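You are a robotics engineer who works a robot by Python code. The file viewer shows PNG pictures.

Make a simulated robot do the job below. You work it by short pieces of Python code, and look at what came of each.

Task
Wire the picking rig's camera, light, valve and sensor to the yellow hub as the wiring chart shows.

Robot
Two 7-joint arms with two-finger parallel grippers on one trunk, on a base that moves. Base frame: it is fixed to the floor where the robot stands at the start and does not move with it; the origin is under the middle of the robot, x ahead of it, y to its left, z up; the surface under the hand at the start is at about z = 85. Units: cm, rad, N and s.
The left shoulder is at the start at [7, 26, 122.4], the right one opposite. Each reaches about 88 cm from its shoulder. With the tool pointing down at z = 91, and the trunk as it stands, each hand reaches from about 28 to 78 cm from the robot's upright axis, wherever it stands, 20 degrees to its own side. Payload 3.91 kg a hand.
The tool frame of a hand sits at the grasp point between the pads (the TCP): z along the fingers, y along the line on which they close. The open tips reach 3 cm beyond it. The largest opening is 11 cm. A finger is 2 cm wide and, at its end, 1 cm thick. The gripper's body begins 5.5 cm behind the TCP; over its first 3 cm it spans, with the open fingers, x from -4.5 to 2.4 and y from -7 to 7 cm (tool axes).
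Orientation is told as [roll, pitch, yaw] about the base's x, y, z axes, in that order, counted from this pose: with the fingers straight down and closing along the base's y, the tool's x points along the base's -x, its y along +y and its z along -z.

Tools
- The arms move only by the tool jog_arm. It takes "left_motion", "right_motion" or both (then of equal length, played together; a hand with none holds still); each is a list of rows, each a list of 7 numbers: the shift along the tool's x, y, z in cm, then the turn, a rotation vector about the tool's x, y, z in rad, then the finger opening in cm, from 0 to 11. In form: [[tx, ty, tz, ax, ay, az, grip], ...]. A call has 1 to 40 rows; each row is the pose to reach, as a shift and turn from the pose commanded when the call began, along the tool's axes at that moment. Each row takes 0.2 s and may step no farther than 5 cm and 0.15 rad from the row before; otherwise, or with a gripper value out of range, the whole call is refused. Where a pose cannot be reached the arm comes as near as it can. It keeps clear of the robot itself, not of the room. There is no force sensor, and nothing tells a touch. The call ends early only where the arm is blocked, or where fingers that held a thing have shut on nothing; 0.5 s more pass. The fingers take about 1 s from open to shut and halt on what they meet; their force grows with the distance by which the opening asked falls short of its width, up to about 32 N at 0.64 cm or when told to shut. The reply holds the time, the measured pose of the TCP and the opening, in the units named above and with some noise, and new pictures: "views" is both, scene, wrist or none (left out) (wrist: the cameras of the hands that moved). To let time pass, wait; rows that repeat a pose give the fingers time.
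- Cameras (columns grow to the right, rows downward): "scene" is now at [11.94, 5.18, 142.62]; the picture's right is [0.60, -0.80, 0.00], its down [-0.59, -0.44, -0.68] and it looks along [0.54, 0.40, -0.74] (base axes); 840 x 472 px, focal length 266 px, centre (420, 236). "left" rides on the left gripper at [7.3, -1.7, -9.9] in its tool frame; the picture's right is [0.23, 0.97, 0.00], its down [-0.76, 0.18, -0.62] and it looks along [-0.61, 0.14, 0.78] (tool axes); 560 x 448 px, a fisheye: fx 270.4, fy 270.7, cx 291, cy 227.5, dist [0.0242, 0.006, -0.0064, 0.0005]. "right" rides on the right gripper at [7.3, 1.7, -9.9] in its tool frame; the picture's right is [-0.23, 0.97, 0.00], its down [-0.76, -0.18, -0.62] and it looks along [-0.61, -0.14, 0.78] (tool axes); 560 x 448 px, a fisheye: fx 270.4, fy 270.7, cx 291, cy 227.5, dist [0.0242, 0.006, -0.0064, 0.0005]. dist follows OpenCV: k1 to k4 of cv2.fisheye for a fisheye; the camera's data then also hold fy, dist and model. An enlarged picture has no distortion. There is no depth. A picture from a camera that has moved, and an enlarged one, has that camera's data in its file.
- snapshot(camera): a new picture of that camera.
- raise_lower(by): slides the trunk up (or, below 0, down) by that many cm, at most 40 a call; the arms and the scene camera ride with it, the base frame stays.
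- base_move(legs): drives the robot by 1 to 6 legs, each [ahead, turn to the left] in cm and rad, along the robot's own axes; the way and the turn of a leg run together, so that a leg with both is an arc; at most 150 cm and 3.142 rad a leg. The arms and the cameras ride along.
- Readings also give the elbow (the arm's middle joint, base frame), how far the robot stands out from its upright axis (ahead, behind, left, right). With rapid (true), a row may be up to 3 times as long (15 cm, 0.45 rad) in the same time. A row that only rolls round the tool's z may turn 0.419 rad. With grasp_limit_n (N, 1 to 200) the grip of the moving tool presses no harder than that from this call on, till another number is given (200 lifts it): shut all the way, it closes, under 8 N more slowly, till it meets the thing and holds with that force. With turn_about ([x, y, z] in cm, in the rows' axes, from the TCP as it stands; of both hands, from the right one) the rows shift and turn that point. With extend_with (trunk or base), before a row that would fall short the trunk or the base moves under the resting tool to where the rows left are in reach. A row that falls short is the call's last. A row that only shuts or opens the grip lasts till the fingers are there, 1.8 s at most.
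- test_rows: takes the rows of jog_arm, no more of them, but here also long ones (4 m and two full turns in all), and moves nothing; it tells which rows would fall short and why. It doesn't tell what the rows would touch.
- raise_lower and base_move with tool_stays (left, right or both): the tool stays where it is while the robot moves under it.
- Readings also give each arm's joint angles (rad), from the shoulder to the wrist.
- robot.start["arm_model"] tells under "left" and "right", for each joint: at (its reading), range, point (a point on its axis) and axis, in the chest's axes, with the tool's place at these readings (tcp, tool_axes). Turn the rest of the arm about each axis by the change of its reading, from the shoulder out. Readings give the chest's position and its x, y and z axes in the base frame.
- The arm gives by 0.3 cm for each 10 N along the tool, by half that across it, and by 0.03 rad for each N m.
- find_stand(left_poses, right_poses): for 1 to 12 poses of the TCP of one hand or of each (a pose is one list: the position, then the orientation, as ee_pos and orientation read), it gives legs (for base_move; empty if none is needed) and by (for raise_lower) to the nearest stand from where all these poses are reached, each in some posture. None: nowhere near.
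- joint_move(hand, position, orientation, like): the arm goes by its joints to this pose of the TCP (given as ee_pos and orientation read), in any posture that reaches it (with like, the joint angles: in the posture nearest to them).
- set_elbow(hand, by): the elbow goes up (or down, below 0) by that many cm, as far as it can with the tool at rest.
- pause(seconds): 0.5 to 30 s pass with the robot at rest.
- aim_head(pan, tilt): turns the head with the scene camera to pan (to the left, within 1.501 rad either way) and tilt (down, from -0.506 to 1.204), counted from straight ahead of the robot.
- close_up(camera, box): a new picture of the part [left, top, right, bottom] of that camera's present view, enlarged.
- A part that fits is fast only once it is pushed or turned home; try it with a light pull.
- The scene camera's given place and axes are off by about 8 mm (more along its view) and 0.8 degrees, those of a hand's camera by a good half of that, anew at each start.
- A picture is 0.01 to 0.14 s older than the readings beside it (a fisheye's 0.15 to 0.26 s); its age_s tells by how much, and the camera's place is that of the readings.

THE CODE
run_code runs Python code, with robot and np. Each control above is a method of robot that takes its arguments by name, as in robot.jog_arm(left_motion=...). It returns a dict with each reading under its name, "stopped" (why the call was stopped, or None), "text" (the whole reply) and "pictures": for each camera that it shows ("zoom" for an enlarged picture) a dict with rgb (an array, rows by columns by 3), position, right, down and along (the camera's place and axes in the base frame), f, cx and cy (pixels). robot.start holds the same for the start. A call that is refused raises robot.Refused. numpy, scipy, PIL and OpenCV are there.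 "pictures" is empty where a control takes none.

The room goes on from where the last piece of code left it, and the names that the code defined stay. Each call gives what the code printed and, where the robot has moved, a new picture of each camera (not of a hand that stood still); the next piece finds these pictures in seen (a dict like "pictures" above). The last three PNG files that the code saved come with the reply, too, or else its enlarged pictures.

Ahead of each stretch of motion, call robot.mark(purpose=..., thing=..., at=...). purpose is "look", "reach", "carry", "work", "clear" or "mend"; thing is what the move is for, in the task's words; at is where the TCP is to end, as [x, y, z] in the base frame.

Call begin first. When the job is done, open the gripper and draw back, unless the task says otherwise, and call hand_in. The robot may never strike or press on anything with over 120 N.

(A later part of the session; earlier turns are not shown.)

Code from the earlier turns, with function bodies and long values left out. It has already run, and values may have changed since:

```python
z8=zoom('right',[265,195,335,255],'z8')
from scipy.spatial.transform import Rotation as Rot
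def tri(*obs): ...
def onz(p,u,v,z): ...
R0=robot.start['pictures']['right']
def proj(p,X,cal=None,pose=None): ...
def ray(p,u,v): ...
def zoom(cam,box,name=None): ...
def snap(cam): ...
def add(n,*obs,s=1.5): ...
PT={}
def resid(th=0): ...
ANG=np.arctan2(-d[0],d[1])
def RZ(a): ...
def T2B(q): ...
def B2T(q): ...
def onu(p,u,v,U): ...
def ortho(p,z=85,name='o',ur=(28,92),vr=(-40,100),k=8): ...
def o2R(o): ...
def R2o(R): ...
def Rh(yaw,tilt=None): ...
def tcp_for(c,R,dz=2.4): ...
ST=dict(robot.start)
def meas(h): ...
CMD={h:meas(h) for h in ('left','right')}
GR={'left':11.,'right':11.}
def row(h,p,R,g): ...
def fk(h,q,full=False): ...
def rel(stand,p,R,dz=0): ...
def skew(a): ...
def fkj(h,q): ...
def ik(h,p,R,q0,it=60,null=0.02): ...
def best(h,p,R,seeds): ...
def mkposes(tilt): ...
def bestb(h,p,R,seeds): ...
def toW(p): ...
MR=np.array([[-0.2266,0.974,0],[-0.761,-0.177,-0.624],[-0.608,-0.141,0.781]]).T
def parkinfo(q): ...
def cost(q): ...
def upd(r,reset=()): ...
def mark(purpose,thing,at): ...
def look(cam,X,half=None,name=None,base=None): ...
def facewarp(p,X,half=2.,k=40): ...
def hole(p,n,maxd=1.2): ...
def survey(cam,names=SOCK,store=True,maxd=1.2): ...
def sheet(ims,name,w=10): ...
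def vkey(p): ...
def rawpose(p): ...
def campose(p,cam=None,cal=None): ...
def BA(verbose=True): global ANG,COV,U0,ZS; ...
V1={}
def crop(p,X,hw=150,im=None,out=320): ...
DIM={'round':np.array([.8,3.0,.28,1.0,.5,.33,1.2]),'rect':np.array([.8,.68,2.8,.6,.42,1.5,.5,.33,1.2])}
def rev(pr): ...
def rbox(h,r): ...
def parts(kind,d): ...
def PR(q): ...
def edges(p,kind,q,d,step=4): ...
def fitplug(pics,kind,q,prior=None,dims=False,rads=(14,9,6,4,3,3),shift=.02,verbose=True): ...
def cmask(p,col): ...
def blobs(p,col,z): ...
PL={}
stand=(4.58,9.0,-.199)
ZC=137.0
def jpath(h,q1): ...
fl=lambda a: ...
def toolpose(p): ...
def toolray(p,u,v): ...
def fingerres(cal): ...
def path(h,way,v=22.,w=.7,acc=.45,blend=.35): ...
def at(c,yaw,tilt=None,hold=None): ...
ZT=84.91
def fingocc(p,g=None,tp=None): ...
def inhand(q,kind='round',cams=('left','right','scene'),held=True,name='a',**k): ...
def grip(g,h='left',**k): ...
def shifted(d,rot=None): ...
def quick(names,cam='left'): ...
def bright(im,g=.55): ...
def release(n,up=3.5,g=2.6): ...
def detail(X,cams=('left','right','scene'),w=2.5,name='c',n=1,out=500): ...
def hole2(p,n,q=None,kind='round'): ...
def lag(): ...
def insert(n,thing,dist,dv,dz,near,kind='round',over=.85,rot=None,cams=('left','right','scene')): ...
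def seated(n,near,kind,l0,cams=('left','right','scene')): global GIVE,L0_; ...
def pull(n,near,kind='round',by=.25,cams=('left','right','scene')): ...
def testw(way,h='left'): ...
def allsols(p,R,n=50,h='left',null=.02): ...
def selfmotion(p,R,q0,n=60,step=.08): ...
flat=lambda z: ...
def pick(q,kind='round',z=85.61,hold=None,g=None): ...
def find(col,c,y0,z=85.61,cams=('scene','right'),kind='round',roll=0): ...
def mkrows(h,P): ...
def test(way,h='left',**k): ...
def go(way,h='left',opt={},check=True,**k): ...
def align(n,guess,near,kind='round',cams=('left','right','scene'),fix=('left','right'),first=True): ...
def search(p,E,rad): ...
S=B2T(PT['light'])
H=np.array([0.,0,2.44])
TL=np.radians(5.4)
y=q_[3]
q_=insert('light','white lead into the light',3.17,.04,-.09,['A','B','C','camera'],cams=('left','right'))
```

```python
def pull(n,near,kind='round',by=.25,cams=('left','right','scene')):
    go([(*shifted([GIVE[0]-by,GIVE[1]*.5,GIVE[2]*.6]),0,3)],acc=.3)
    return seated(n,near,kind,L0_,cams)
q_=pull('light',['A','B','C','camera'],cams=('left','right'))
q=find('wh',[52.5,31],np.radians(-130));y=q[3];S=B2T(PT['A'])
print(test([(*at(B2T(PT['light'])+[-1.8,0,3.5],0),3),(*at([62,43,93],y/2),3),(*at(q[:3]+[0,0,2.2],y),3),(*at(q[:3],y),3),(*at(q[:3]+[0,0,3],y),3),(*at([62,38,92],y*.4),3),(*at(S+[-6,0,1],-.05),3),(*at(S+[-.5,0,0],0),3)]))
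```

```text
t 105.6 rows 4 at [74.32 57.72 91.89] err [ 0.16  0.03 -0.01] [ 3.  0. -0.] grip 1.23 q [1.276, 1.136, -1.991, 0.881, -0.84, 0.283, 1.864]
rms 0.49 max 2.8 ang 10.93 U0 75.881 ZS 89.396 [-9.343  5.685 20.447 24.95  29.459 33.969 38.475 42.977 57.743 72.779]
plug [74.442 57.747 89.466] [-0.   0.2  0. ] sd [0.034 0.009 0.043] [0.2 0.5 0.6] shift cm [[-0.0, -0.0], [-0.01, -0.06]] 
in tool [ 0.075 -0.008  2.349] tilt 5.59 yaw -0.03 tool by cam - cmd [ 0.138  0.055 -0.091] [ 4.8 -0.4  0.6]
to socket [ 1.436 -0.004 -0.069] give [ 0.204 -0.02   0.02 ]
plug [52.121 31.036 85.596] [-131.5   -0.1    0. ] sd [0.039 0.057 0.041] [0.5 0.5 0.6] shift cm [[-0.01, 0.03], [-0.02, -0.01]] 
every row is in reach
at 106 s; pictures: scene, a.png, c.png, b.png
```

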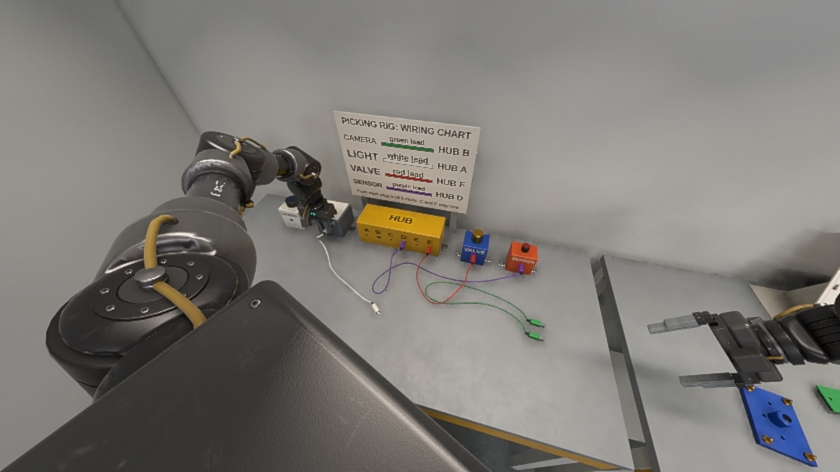

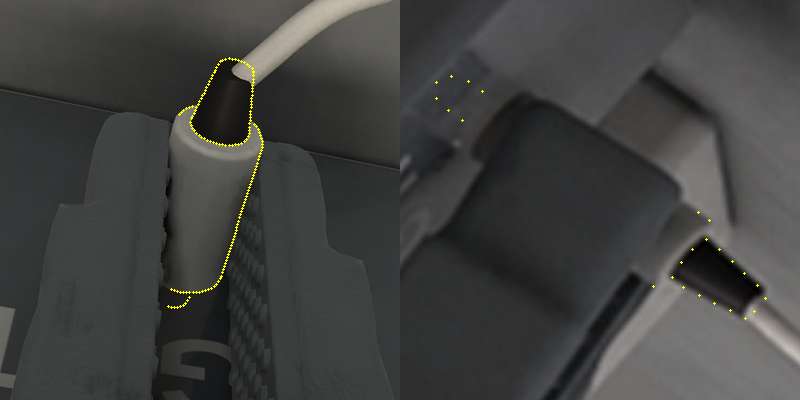

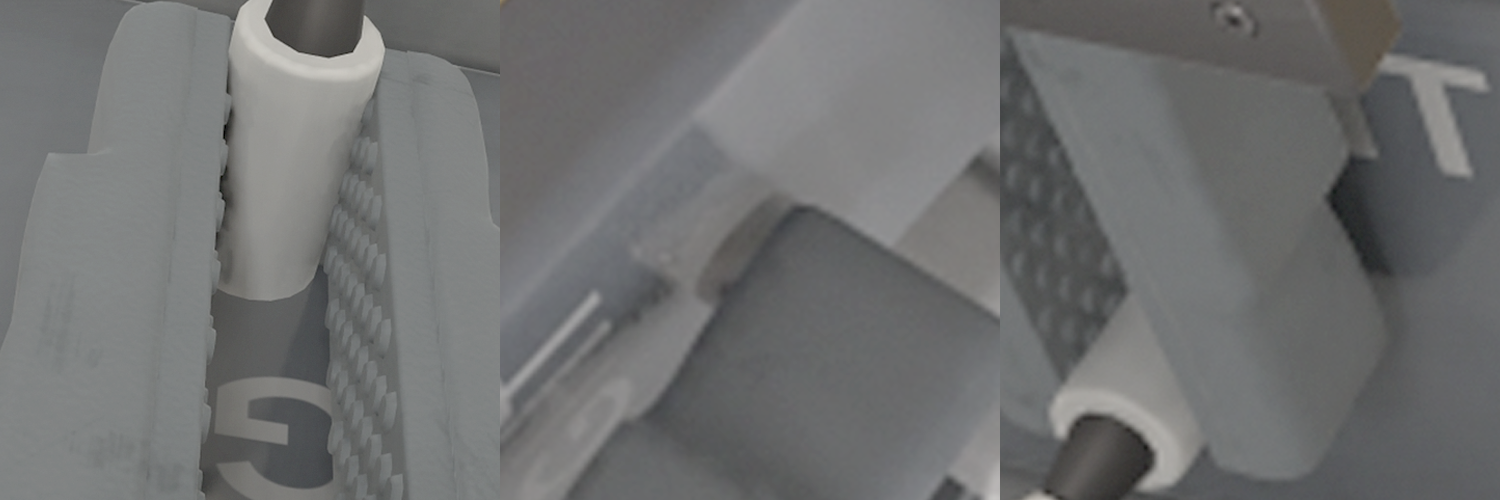

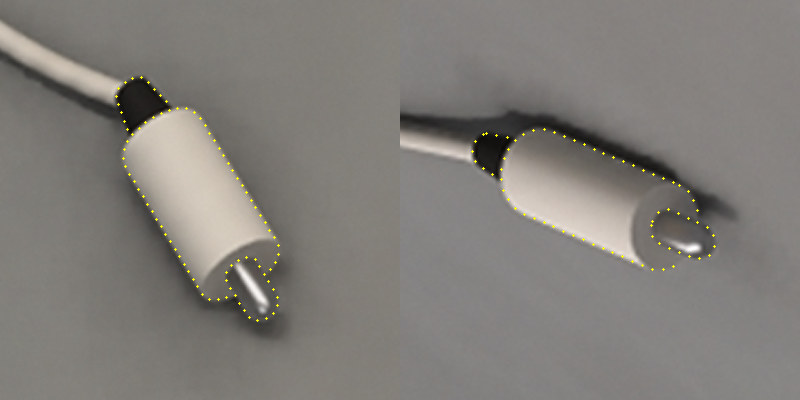

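```python
w=release('white plug in the light',up=3)
mark('reach','white lead, second plug',at(q[:3],y)[0])
go([w,(*at([62,43,92.5],y/2),2.6),(*at(q[:3]+[0,0,2.2],y),2.6)],w=.72)
q_,ct,a,pics=inhand(q,held=False,rads=(10,7,5,4,3,3),name='b')
if np.linalg.norm(q_[:3]-q[:3])<.4 and abs(q_[3]-q[3])<.05:
    q_,ct,a,pics=pick(q_,hold=np.array([-.27,0,2.45]))
```

```text
t 107.0 rows 3 at [74.25 57.74 91.89] err [-0.03  0.06 -0.01] [ 3. -2.  2.] grip 2.54 q [1.274, 1.133, -1.991, 0.873, -0.841, 0.288, 1.862]
t 111.4 rows 20 at [52.52 31.48 90.33] err [0.1  0.1  0.12] [ 3. -0. -0.] grip 2.54 q [1.339, 1.093, -2.126, 2.007, -0.848, -0.304, 0.452]
plug [52.143 30.964 85.62 ] [-132.     0.5   -0. ] sd [0.015 0.023 0.036] [0.1 0.4 0.6] shift cm [[0.0, -0.0], [0.16, 0.06], [-0.07, 0.04]] 
in tool [-0.128  0.127  4.466] tilt 6.35 yaw -0.3 tool by cam - cmd [ 0.015  0.105 -0.163] [ 2.3 -0.9 -2.5]
t 112.5 rows 4 at [52.51 31.26 88.04] err [ 0.03  0.02 -0.01] [ 2. -0.  0.] grip 2.55 q [1.283, 1.059, -2.124, 1.948, -0.798, -0.309, 0.415]
t 113.0 grip 1.28 [ 0.047  0.003 -0.006]
plug [52.29  31.019 85.609] [-131.5   -0.9    0. ] sd [0.021 0.035 0.047] [0.2 0.5 0.6] shift cm [[0.0, 0.0], [0.06, 0.01], [0.02, 0.13]] 
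in tool [-0.159  0.016  2.508] tilt 4.78 yaw 0.61 tool by cam - cmd [0.069 0.083 0.043] [ 4.2 -4.8 -1.7]
at 113 s; pictures: scene, left, b.png, a.png
```

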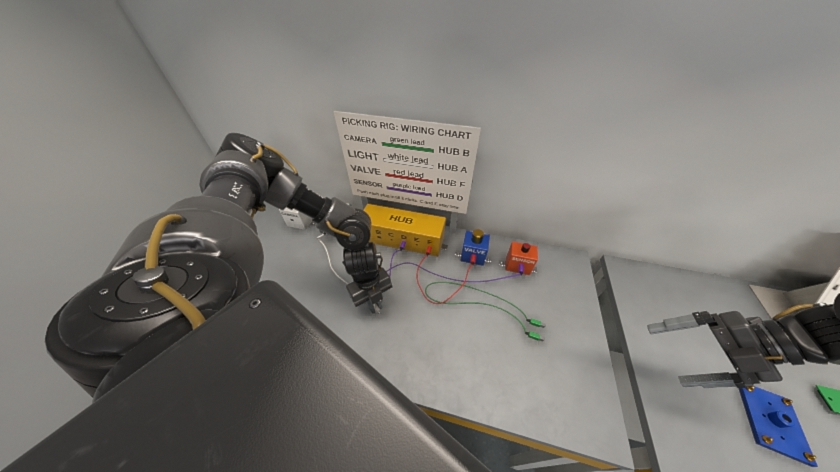

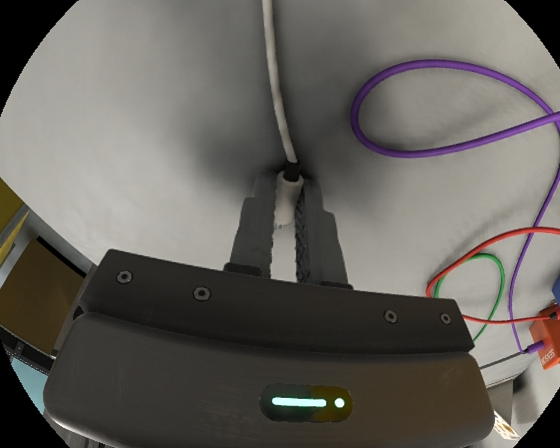

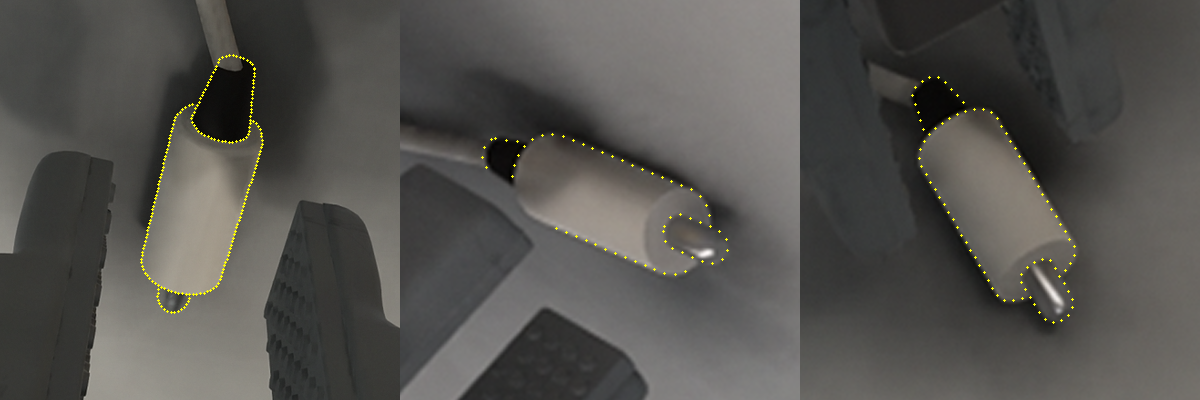

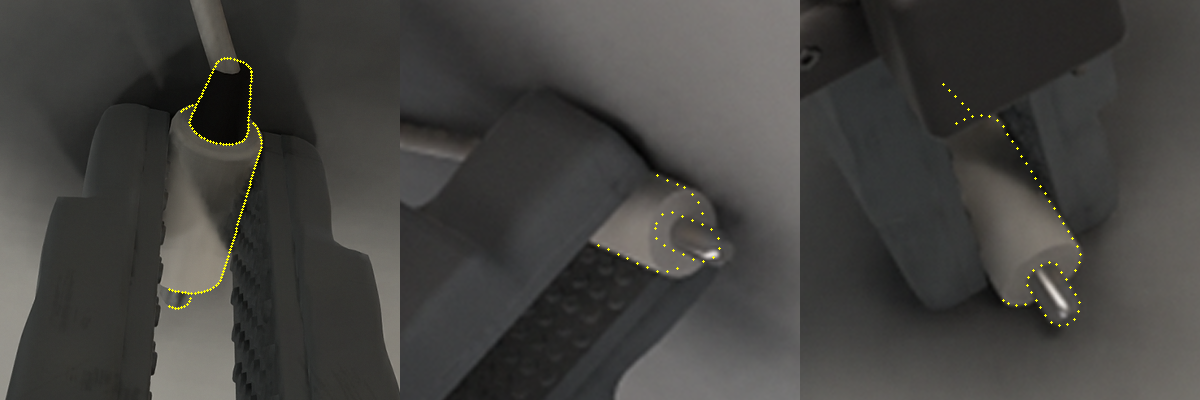

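```python
S=B2T(PT['A']);H=np.array([-.16,0,2.48]);TL=np.radians(5.6);y=q_[3]
mark('carry','white lead to hub A',at(S+[-3.1,0,0],0,TL,H)[0])
go([(*at([52.6,31.4,88.5],y+.05,TL,H),0,12),(*at([60,38,91.5],y*.4,TL,H),0),(*at(S+[-5.5,-.2,.5],-.05,TL,H),0,16),(*at(S+[-3.05,-.08,.08],0,TL,H),0,7)],v=18,w=.72)
q_,ct,a=align('A',[-3.1,0,0],['B','C','E','camera'],cams=('left','right'))
ortho(look('scene',T2B([58,30,85]),half=150),85.2,'c');
```

```text
t 117.7 rows 21 at [72.31 42.88 91.91] err [-0.12 -0.01 -0.02] [ 2. -3.  1.] grip 1.27 q [1.311, 1.101, -1.892, 1.33, -0.923, -0.052, 2.21]
rms 0.49 max 2.8 ang 10.92 U0 75.880 ZS 89.398 [-9.34   5.688 20.45  24.952 29.459 33.966 38.475 42.977 57.742 72.777]
left hole offset [0.    0.015 0.005] score 3.2
right hole offset [ 0.    -0.06   0.025] score 1.8
rms 0.49 max 2.8 ang 10.92 U0 75.879 ZS 89.399 [-9.34   5.689 20.451 24.954 29.46  33.966 38.476 42.979 57.744 72.778]
plug [72.699 43.025 89.461] [-0.2 -0.5  0. ] sd [0.035 0.01  0.043] [0.2 0.5 0.6] shift cm [[0.0, -0.0], [-0.06, -0.07]] 
in tool [-0.075 -0.     2.39 ] tilt 5.5 yaw -0.2 tool by cam - cmd [-0.052  0.116 -0.099] [ 3.5 -6.5 -0.3]
to socket: centre [ 3.181 -0.046 -0.062] tip [ 0.821 -0.038 -0.082]
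at 118 s; pictures: scene, left, a.png, b.png, c.png
```

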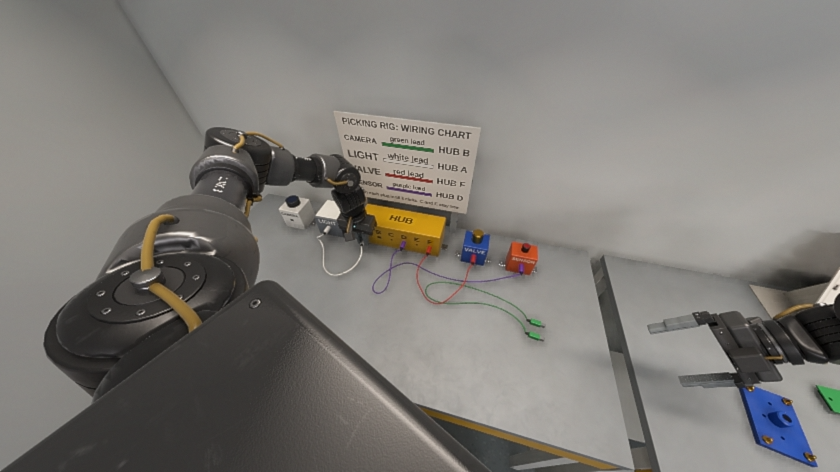

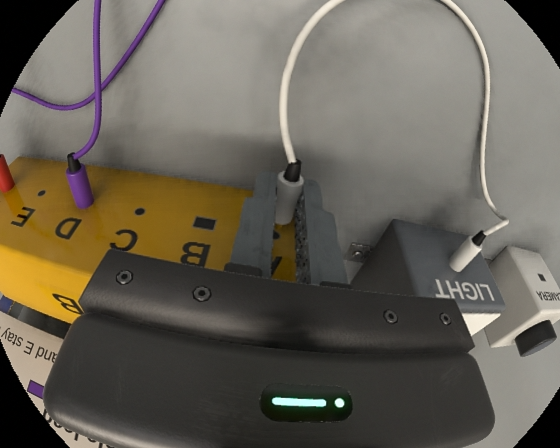

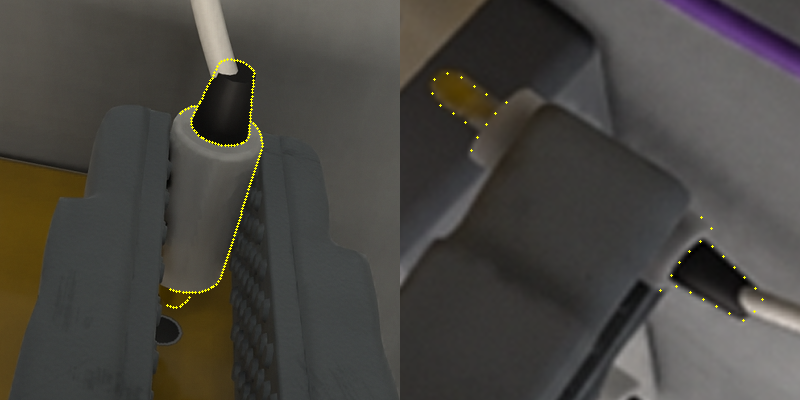

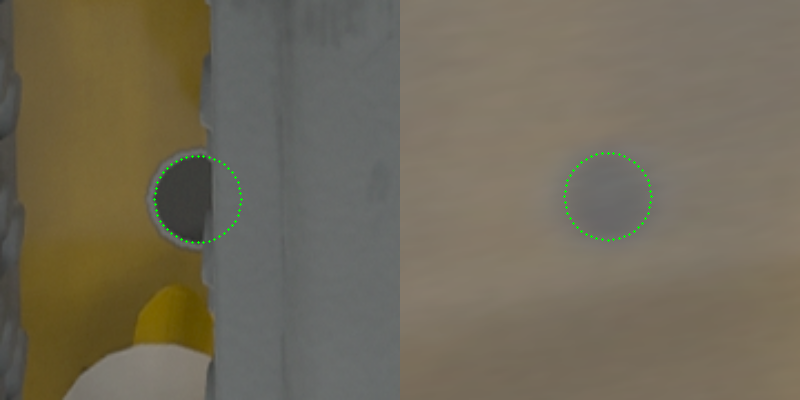

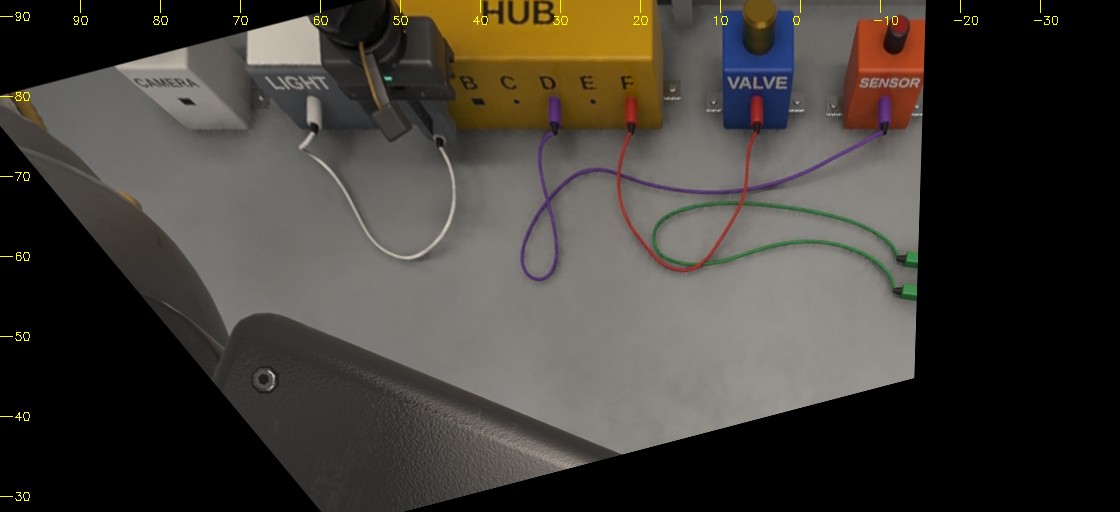

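```python
q_=insert('A','white lead into hub A',3.13,-.04,0.0,['B','C','E','camera'],cams=('left','right'))
```

```text
t 119.0 rows 5 at [73.49 42.96 91.95] err [-0.25  0.1   0.02] [ 1.  7. -3.] grip 1.27 q [1.312, 1.068, -1.89, 1.257, -0.937, -0.01, 2.18]
give [-0.174  0.034  0.026]
t 120.4 rows 5 at [74.18 42.86 91.93] err [-0.83  0.    0.  ] [ 3. 17. -4.] grip 1.27 q [1.311, 1.037, -1.892, 1.19, -0.951, 0.023, 2.155]
give [-0.779 -0.004  0.044]
rms 0.49 max 2.8 ang 10.93 U0 75.876 ZS 89.402 [-9.345  5.682 20.443 24.945 29.452 33.958 38.465 42.968 57.733 72.766]
plug [74.453 42.983 89.492] [-0.2  1.4  0. ] sd [0.034 0.009 0.044] [0.2 0.4 0.6] shift cm [[0.0, 0.0], [0.01, -0.07]] 
in tool [-0.066  0.001  2.387] tilt 5.97 yaw -0.01 tool by cam - cmd [-0.817  0.12  -0.064] [ 3.7 17.2 -4.1]
to socket [ 1.425 -0.015 -0.09 ] give [-0.738  0.01   0.027]
at 120 s; pictures: scene, left, a.png, c.png
```

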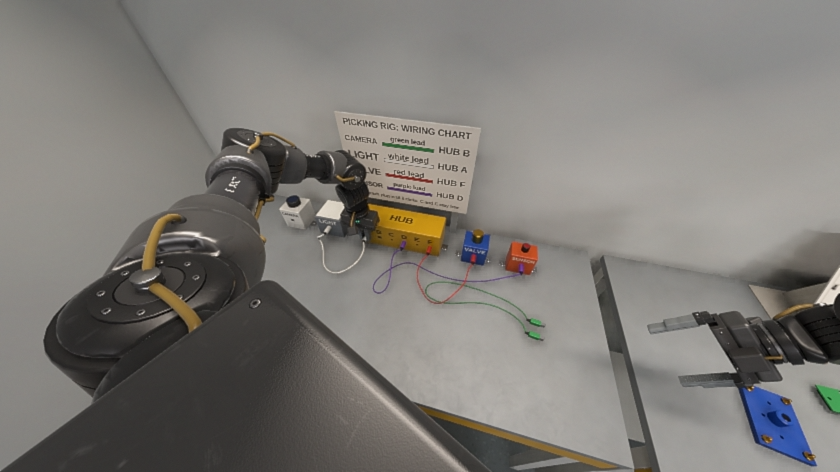

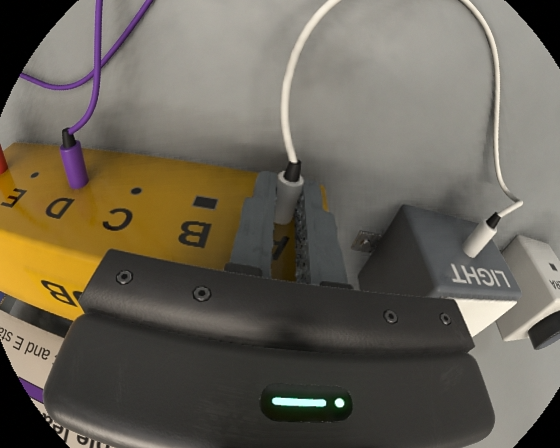

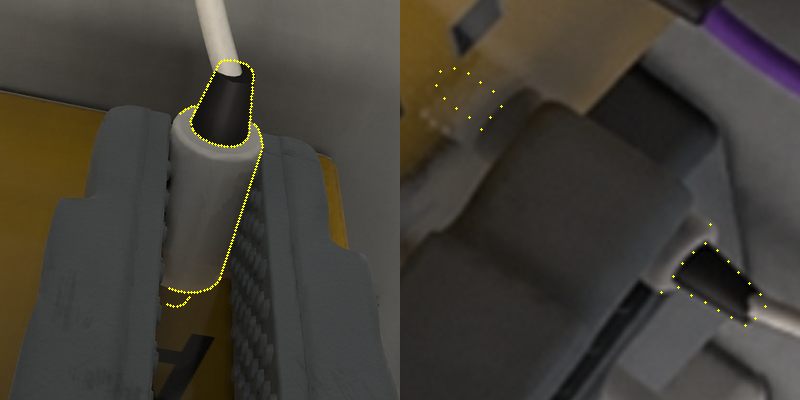

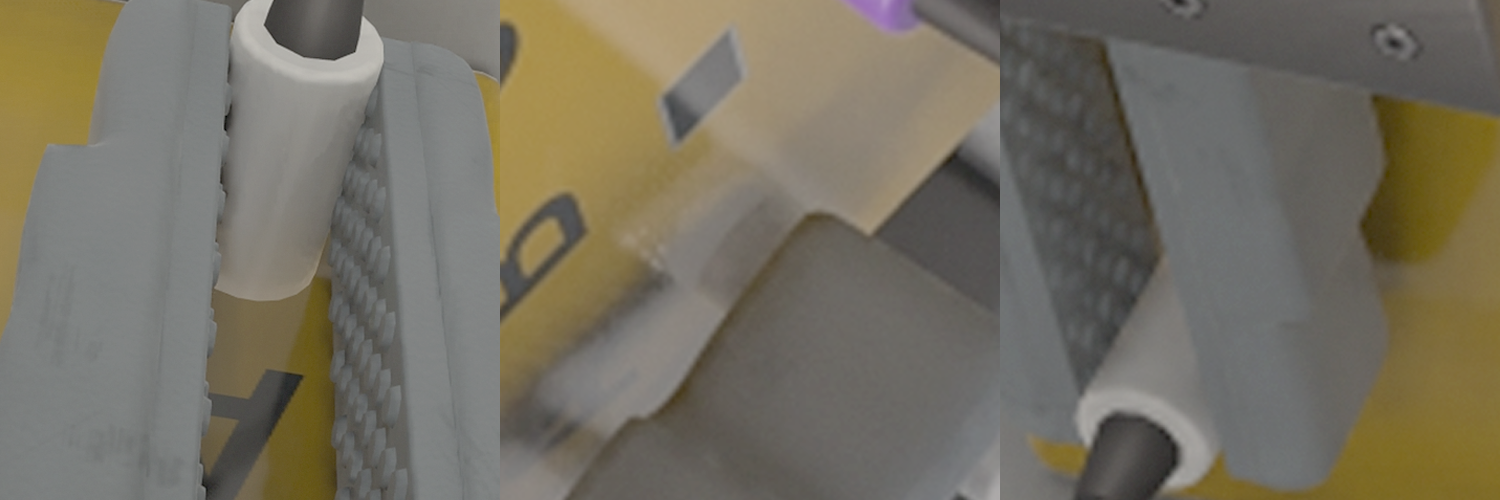

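```python
q_=pull('A',['B','C','E','camera'],cams=('left','right'))
COL='gr'
DIM['rect']=np.array([.8,.6,2.8,.6,.4,1.4,.5,.3,1.0])
ims=[];big=[]
for i in (0,1):
    q=PL['gr',i].copy();q[:3]+=[-.4,.1,.35];q[4:]=[0,np.pi/2]
    pics=[look(c,T2B(q[:3])) for c in('scene','right')]+V1['gr'][1:]+[z8]
    PL['gr',i],d,im=fitplug(pics,'rect',q,dims=True,shift=.06);ims+=im[:3]
    big.append(look('right',T2B(q[:3]),half=20)['rgb'])
sheet(ims,'a',3);big.append(bright(look('left',PT['B'],half=22)['rgb'],.6));sheet(big,'b')
```

```text
t 121.5 rows 4 at [74.15 42.84 91.89] err [ 0.12 -0.02 -0.06] [ 3. -0. -1.] grip 1.27 q [1.328, 1.056, -1.923, 1.237, -0.92, 0.002, 2.185]
rms 0.49 max 2.8 ang 10.92 U0 75.875 ZS 89.401 [-9.335  5.691 20.45  24.952 29.458 33.963 38.468 42.972 57.737 72.769]
plug [74.443 42.979 89.479] [-0.1  0.2  0. ] sd [0.035 0.01  0.043] [0.2 0.5 0.6] shift cm [[0.0, 0.0], [0.01, -0.07]] 
in tool [-0.06   0.001  2.376] tilt 5.79 yaw -0.01 tool by cam - cmd [ 0.135  0.096 -0.108] [ 5.3  0.6 -2.1]
to socket [ 1.433 -0.007 -0.078] give [ 0.216 -0.012 -0.023]
plug [ 55.241 -13.802  85.674] [-97.5   0.3  85.1] sd [0.028 0.033 0.046] [0.4 0.8 1.1] shift cm [[0.02, -0.0], [0.02, 0.02], [0.04, -0.01], [-0.02, -0.03], [-0.0, 0.05]] [0.762 0.591 2.764 0.6   0.4   1.4   0.411 0.254 0.962]
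plug [ 59.272 -14.28   85.672] [-96.7   0.4  90.2] sd [0.028 0.032 0.044] [0.4 0.7 0.8] shift cm [[0.01, 0.01], [-0.03, 0.0], [0.02, -0.01], [-0.02, -0.04], [-0.0, 0.04]] [0.734 0.635 2.756 0.6   0.4   1.4   0.402 0.277 0.978]
at 122 s; pictures: scene, c.png, a.png, b.png
```

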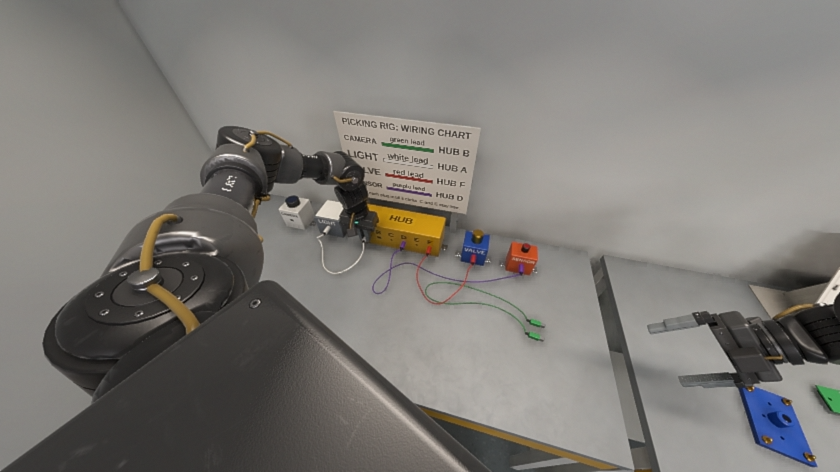

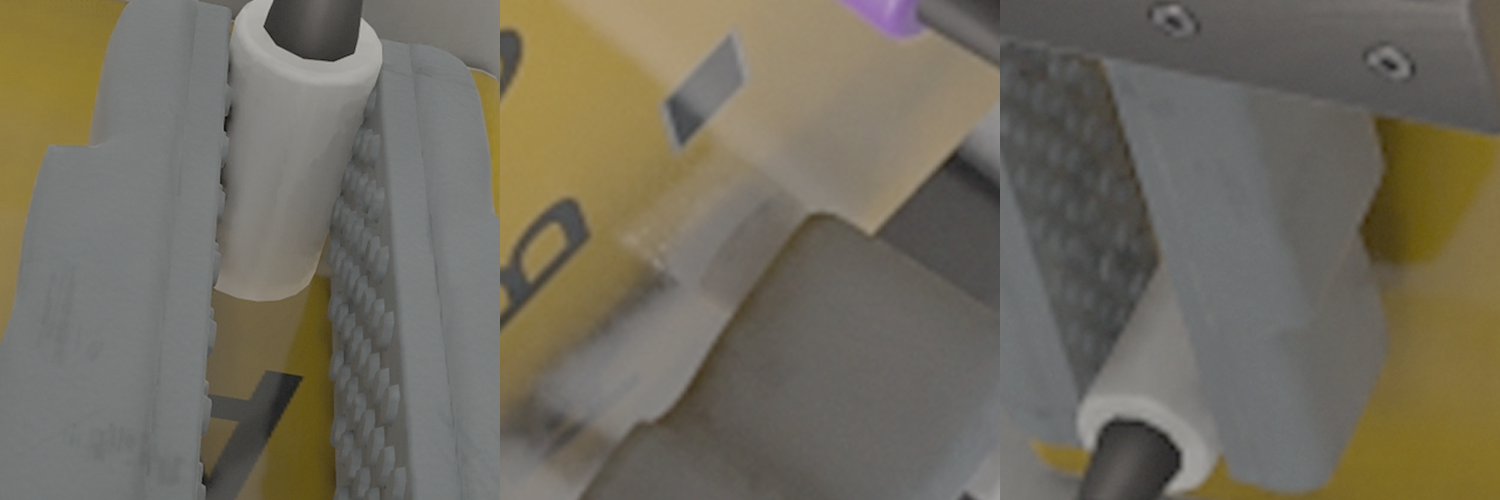

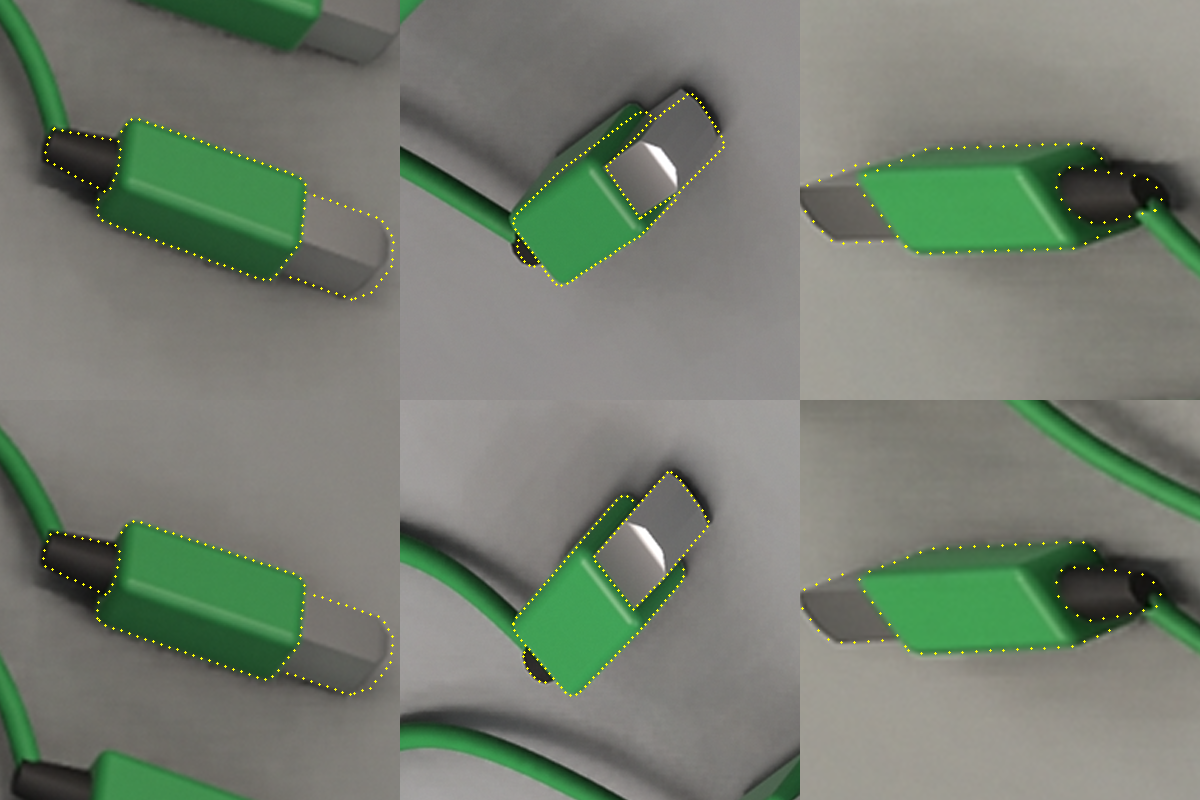

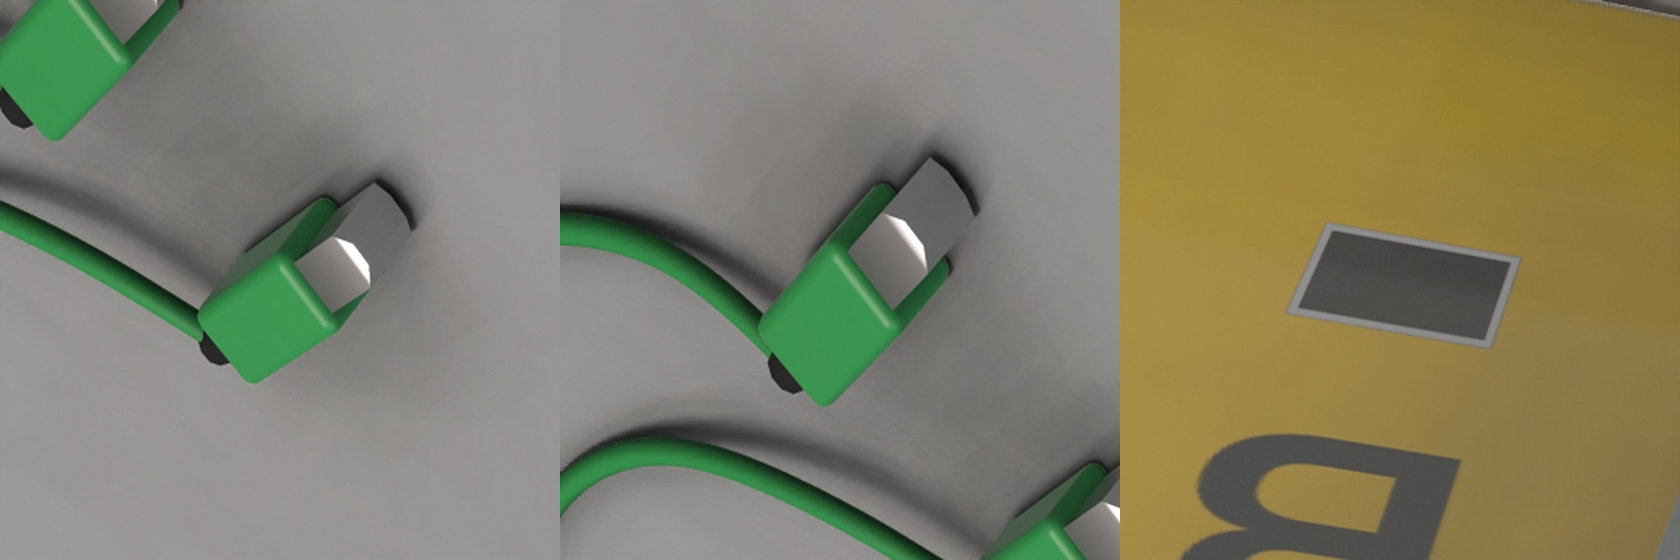

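```python
DIM['rect']=np.array([.75,.62,2.78,.6,.4,1.4,.43,.27,1.0])
q=PL['gr',0].copy();q[5]=np.pi/2;y=q[3];GO=3.2
def tipat(q,yf,h,off=0):
    lat=np.array([-np.sin(q[3]),np.cos(q[3]),0])
    p,R=at(np.r_[q[:2],ZT+h]-lat*yf,q[3],0.,np.array([-.1,GO/2,3.0]));return p-off,R
w=release('white plug in hub A',up=3)
mark('reach','green lead, first plug',tipat(q,-.95,.9)[0])
go([w,(*at([64,20,93],y*.5),GO),(*tipat(q,-.95,7),GO),(*tipat(q,-.95,2.6),GO,12)],w=.72)
q_,ct,a,pics=inhand(q,'rect',held=False,dims=True)
```

```text
t 122.7 rows 3 at [74.12 42.86 91.98] err [-0.02 -0.01  0.03] [ 3. -0. -1.] grip 2.57 q [1.326, 1.052, -1.922, 1.234, -0.92, 0.003, 2.183]
t 127.1 rows 20 at [ 54.65 -13.82  90.4 ] err [ 0.04 -0.2  -0.11] [ 3. -1. -1.] grip 3.18 q [1.361, -0.188, -2.063, 0.99, -1.084, 0.063, 1.501]
plug [ 55.26  -13.687  85.612] [-97.9  -0.9  89.9] sd [0.007 0.04  0.069] [0.3 0.9 0.5] shift cm [[0.0, -0.0], [0.0, 0.06], [0.12, 0.01]] [0.744 0.636 2.74  0.6   0.4   1.4   0.438 0.226 0.899]
in tool [0.078 0.497 4.669] tilt -1.27 yaw -0.23 tool by cam - cmd [ 0.131 -0.107 -0.231] [ 5.9 -3.5 -2.1]
at 127 s; pictures: scene, left, a.png
```

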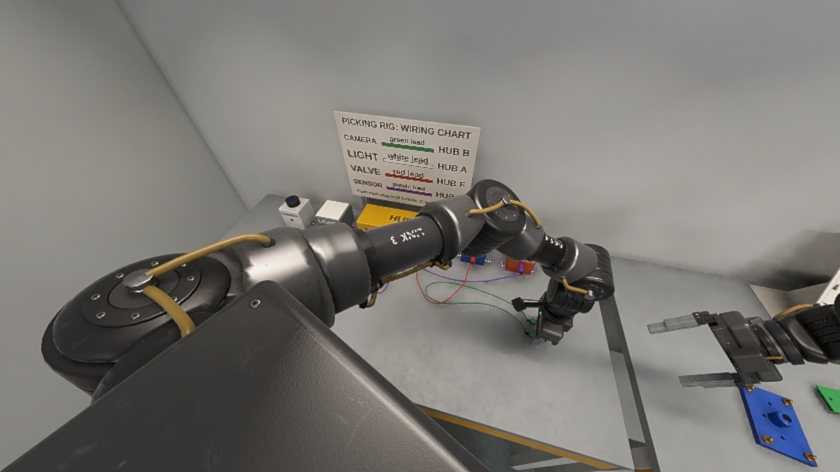

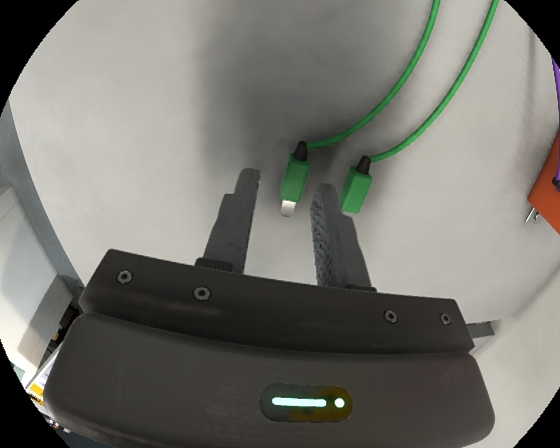

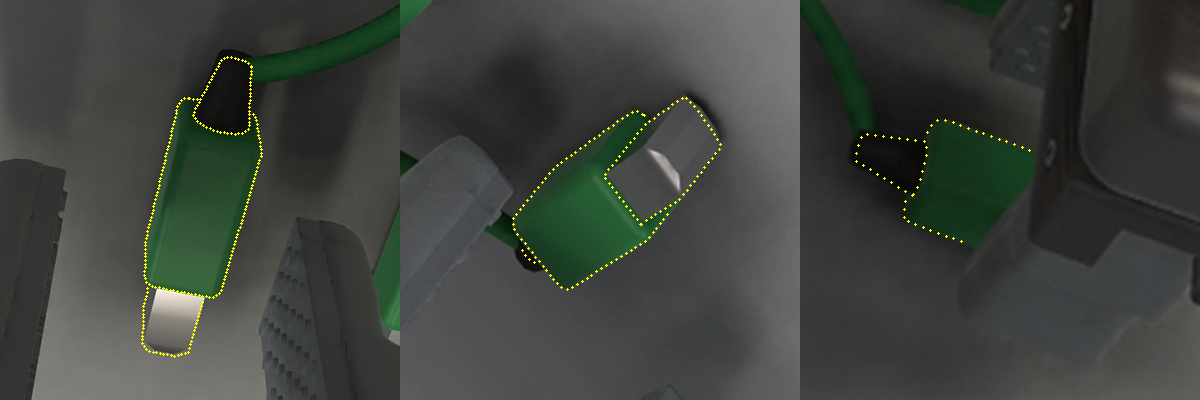

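```python
DIM['rect']=np.array([.748,.642,2.78,.6,.4,1.4,.44,.26,1.0])
def tipover(ct,h0,sgn=1):
    p0,R=CMD['left'];y0=-(ST['left_gripper_width']/2-sgn*ct[1])
    P=lambda yf,h:p0-sgn*R[:,1]*(yf-y0)+np.array([0,0,h-h0])+R[:,0]*(ct[0]+.1)
    g=GR['left']
    go([(P(-.98,.9),R,g,5),(P(-.68,.93),R,g,1.5),(P(-.36,1.3),R,g,1.8),(P(0,1.58),R,g,2),(P(.42,1.72),R,g,2),(P(1.0,1.72),R,g,2)],acc=.2)
mark('work','green lead, tip the first plug onto its wide side',tipat(q,1.0,1.72)[0])
tipover(ct,2.45)
lat=np.array([-np.sin(y),np.cos(y),0]);qn=np.r_[q_[:2],85.56,y,0,0];qn[:3]-=lat*1.4
detail(T2B(qn[:3]),w=4)
```

```text
t 129.3 rows 9 at [ 52.62 -13.14  89.77] err [ 0.07  0.03 -0.01] [ 3. -1. -1.] grip 3.18 q [1.342, -0.166, -2.039, 1.084, -1.093, -0.009, 1.559]
at 129 s; pictures: scene, left, c.png
```

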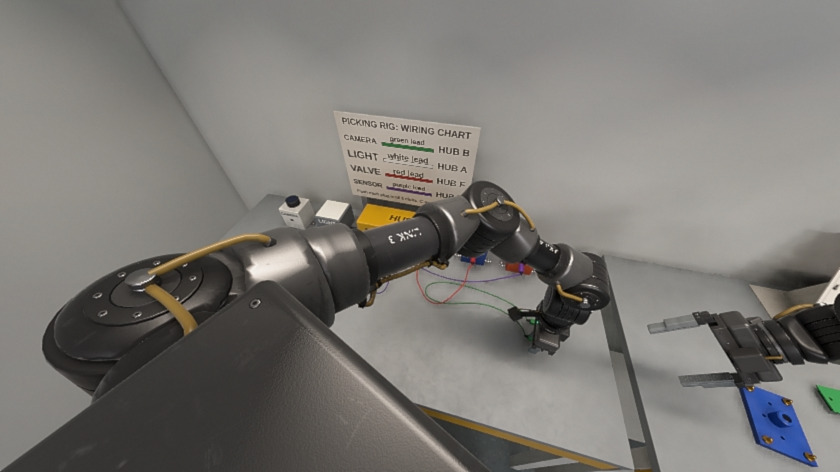

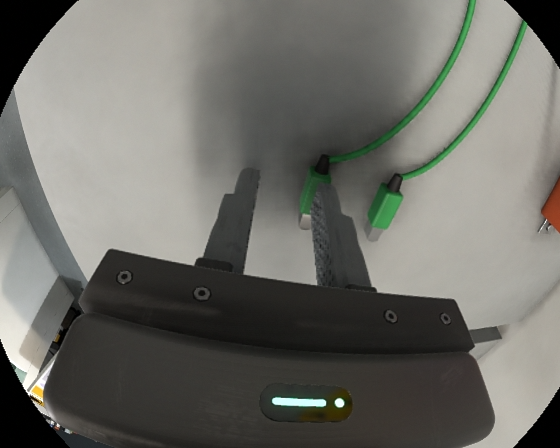

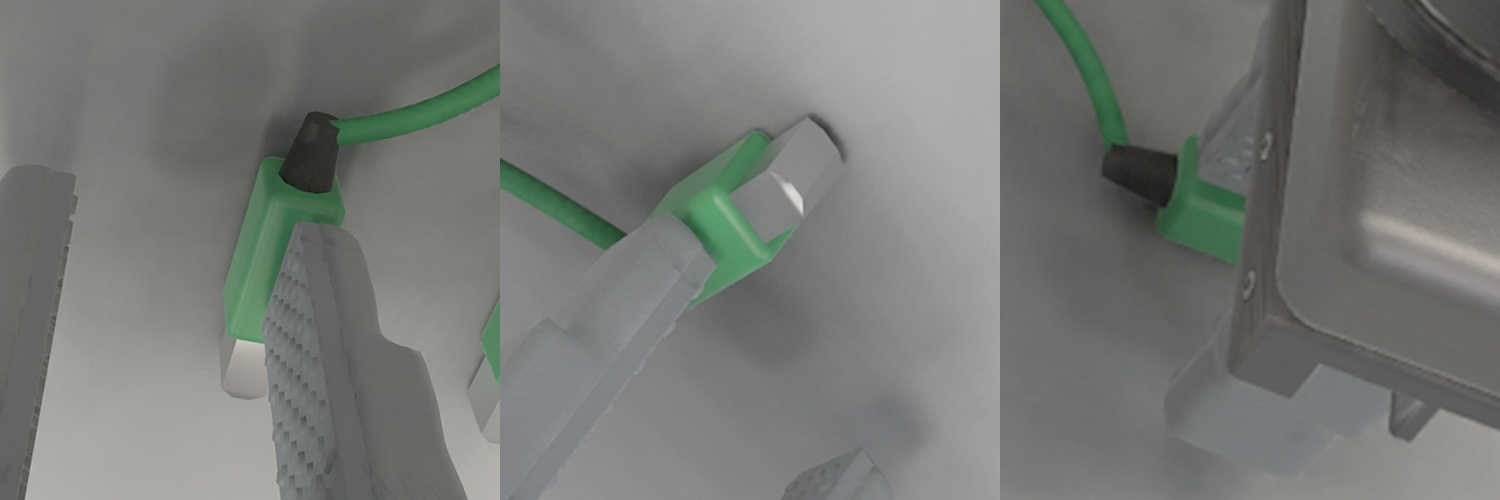

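```python
qn=np.r_[q_[:2],85.66,y,0,np.pi/2];qn[:3]-=lat*.95
q2,ct,a,pics=inhand(qn,'rect',held=False,cams=('left','right'))
print((q2[:3]-q_[:3])@lat,ST['right_joint angles'])
look('right',T2B([58,0,86]),half=70,name='b');
```

```text
plug [ 54.384 -13.521  85.592] [-97.8  -0.9  89.8] sd [0.01  0.038 0.058] [0.3 0.7 0.6] shift cm [[-0.0, -0.0], [-0.08, -0.0]] 
in tool [-0.244  1.858  4.079] tilt -1.14 yaw -0.16 tool by cam - cmd [ 0.003  0.116 -0.112] [ 4.6 -3.1 -1.4]
-0.8902457398315645 [1.52, 0.525, -1.955, 1.049, -1.108, 0.913, -0.88]
at 129 s; pictures: a.png, b.png
```

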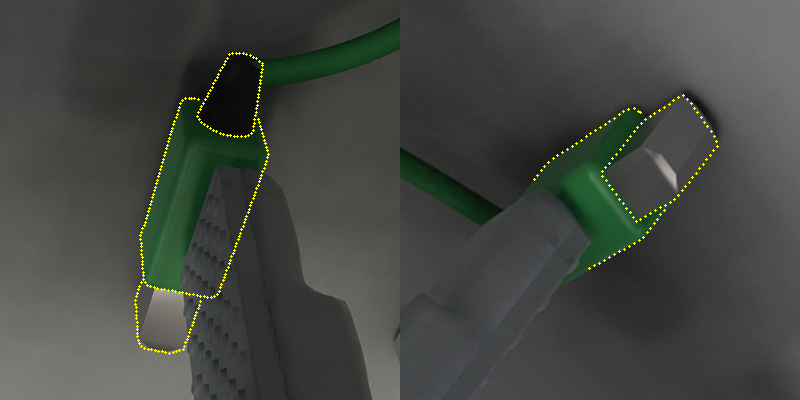

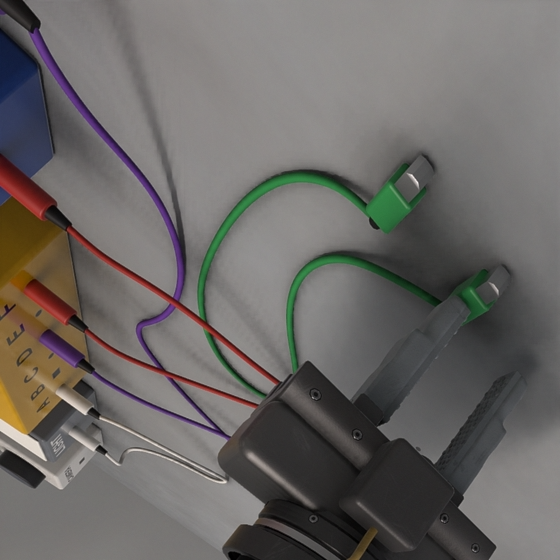

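```python
HR=np.array([-2.65,0,2.4])
def rat(c,yaw,roll,hold=None):
    a=T2B([np.cos(yaw),np.sin(yaw),0]);R=Rot.from_rotvec(a*roll).as_matrix()@o2R([0,0,ANG+yaw+np.pi])
    return T2B(c)-R@(HR if hold is None else hold),R
G0=np.array([54.40,-13.6,85.66]);y=np.radians(-97.7);HO=np.array([55,-11,97.]);yh=np.radians(-85)
print(B2T(rat(HO,yh,np.pi/2)[1][:,2]))
from scipy.spatial.transform import Slerp
def follow(h,way,q=None):
    q=np.array(ST[h+'_joint angles']) if q is None else q;p0,R0_=CMD[h]
    for p1,R1 in way:
        sl=Slerp([0,1],Rot.from_matrix([R0_,R1]));mm=9
        for t in np.linspace(0,1,12): q,e,m=ik(h,*rel(stand,p0+t*(p1-p0),sl(t).as_matrix(),ZC),q,it=8,null=.002);mm=min(mm,m)
        PP=fkj(h,q)[3];print(q.round(2),'err %.3f min margin %.2f'%(e,mm),[B2T(toW(PP[i])).round(0) for i in(3,4,5)]);p0,R0_=p1,R1
OBSV=rat([57,-25,99],np.radians(-52),np.pi/2)
follow('right',[rat(G0+[0,0,4],y,0),rat(G0,y,0),rat(G0+[0,0,4],y,0),rat(HO,yh,np.pi/2),OBSV,rat([59,-14,90],y,0)])
T15=np.radians(15);HG=np.array([-.2,0,2.3])
follow('left',[at([56,5,102],yh,T15,HG),at(HO+[0,0,3],yh,T15,HG),at(HO,yh,T15,HG),at([48,10,91],-1.3,T15,HG),at([50,38,92],-.7,T15,HG),at([72,38.5,89.4],0,T15,HG)])
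c=OBSV[0]+OBSV[1]@[7.3,1.7,-9.9];print(B2T(c),proj(R0,np.array([PT['B'],PT['camera'],PT['C'],PT['E']]),pose=(c,OBSV[1]@MR)))
```

```text
[ 0.996  0.087 -0.   ]
[ 1.3   0.02 -1.79  1.15 -1.25 -0.15  0.88] err 0.000 min margin 0.21 [array([ 37., -31., 126.]), array([ 55., -17., 119.]), array([ 54., -16., 111.])]
[ 1.28 -0.02 -1.94  1.06 -1.12 -0.09  0.86] err 0.000 min margin 0.22 [array([ 37., -29., 125.]), array([ 54., -17., 115.]), array([ 54., -16., 107.])]
[ 1.37  0.   -1.93  1.18 -1.16 -0.06  0.95] err 0.000 min margin 0.31 [array([ 38., -30., 128.]), array([ 54., -17., 119.]), array([ 54., -16., 111.])]
[ 0.74  0.3  -2.06  1.55  1.29 -0.45 -0.87] err 0.000 min margin 0.07 [array([ 22., -36., 109.]), array([ 27., -18.,  94.]), array([ 34., -16.,  97.])]
[ 0.98  0.61 -1.99  1.23  0.77  0.41 -0.24] err 0.000 min margin 0.21 [array([ 20., -47., 118.]), array([ 34., -42., 100.]), array([ 42., -40.,  99.])]
[ 1.38 -0.12 -2.    0.87 -1.14  0.1   0.8 ] err 0.000 min margin 0.28 [array([ 39., -26., 129.]), array([ 58., -16., 119.]), array([ 59., -17., 111.])]
[ 1.59  0.6  -1.88  2.05 -1.05 -0.21  1.86] err 0.000 min margin 0.24 [array([ 60.,  35., 137.]), array([ 57.,  12., 130.]), array([ 56.,  11., 123.])]
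[ 1.55  0.18 -1.87  1.64 -1.02 -0.14  1.92] err 0.000 min margin 0.42 [array([ 59.,  18., 135.]), array([ 55.,  -4., 128.]), array([ 55.,  -5., 121.])]
[ 1.5   0.16 -1.91  1.6  -0.97 -0.17  1.88] err 0.000 min margin 0.45 [array([ 59.,  18., 133.]), array([ 56.,  -4., 125.]), array([ 55.,  -5., 118.])]
[ 1.32  0.63 -2.04  2.18 -0.89 -0.63  2.  ] err 0.000 min margin 0.34 [array([ 59.,  36., 128.]), array([ 51.,  16., 118.]), array([ 46.,  15., 112.])]
[ 1.17  1.51 -2.02  2.25 -0.55 -0.55  1.65] err 0.000 min margin 0.21 [array([ 41.,  63., 134.]), array([ 47.,  46., 119.]), array([ 46.,  42., 113.])]
[ 1.24  1.13 -1.83  1.56 -0.82 -0.32  2.32] err 0.000 min margin 0.27 [array([ 51.,  53., 130.]), array([ 66.,  40., 117.]), array([ 66.,  38., 110.])]
[ 53.433 -40.413  97.3  ] [[352.885 207.731]
 [349.442 230.917]
 [353.524 203.225]
 [355.019 192.519]]
at 129 s; pictures: none, as the robot has not moved
```

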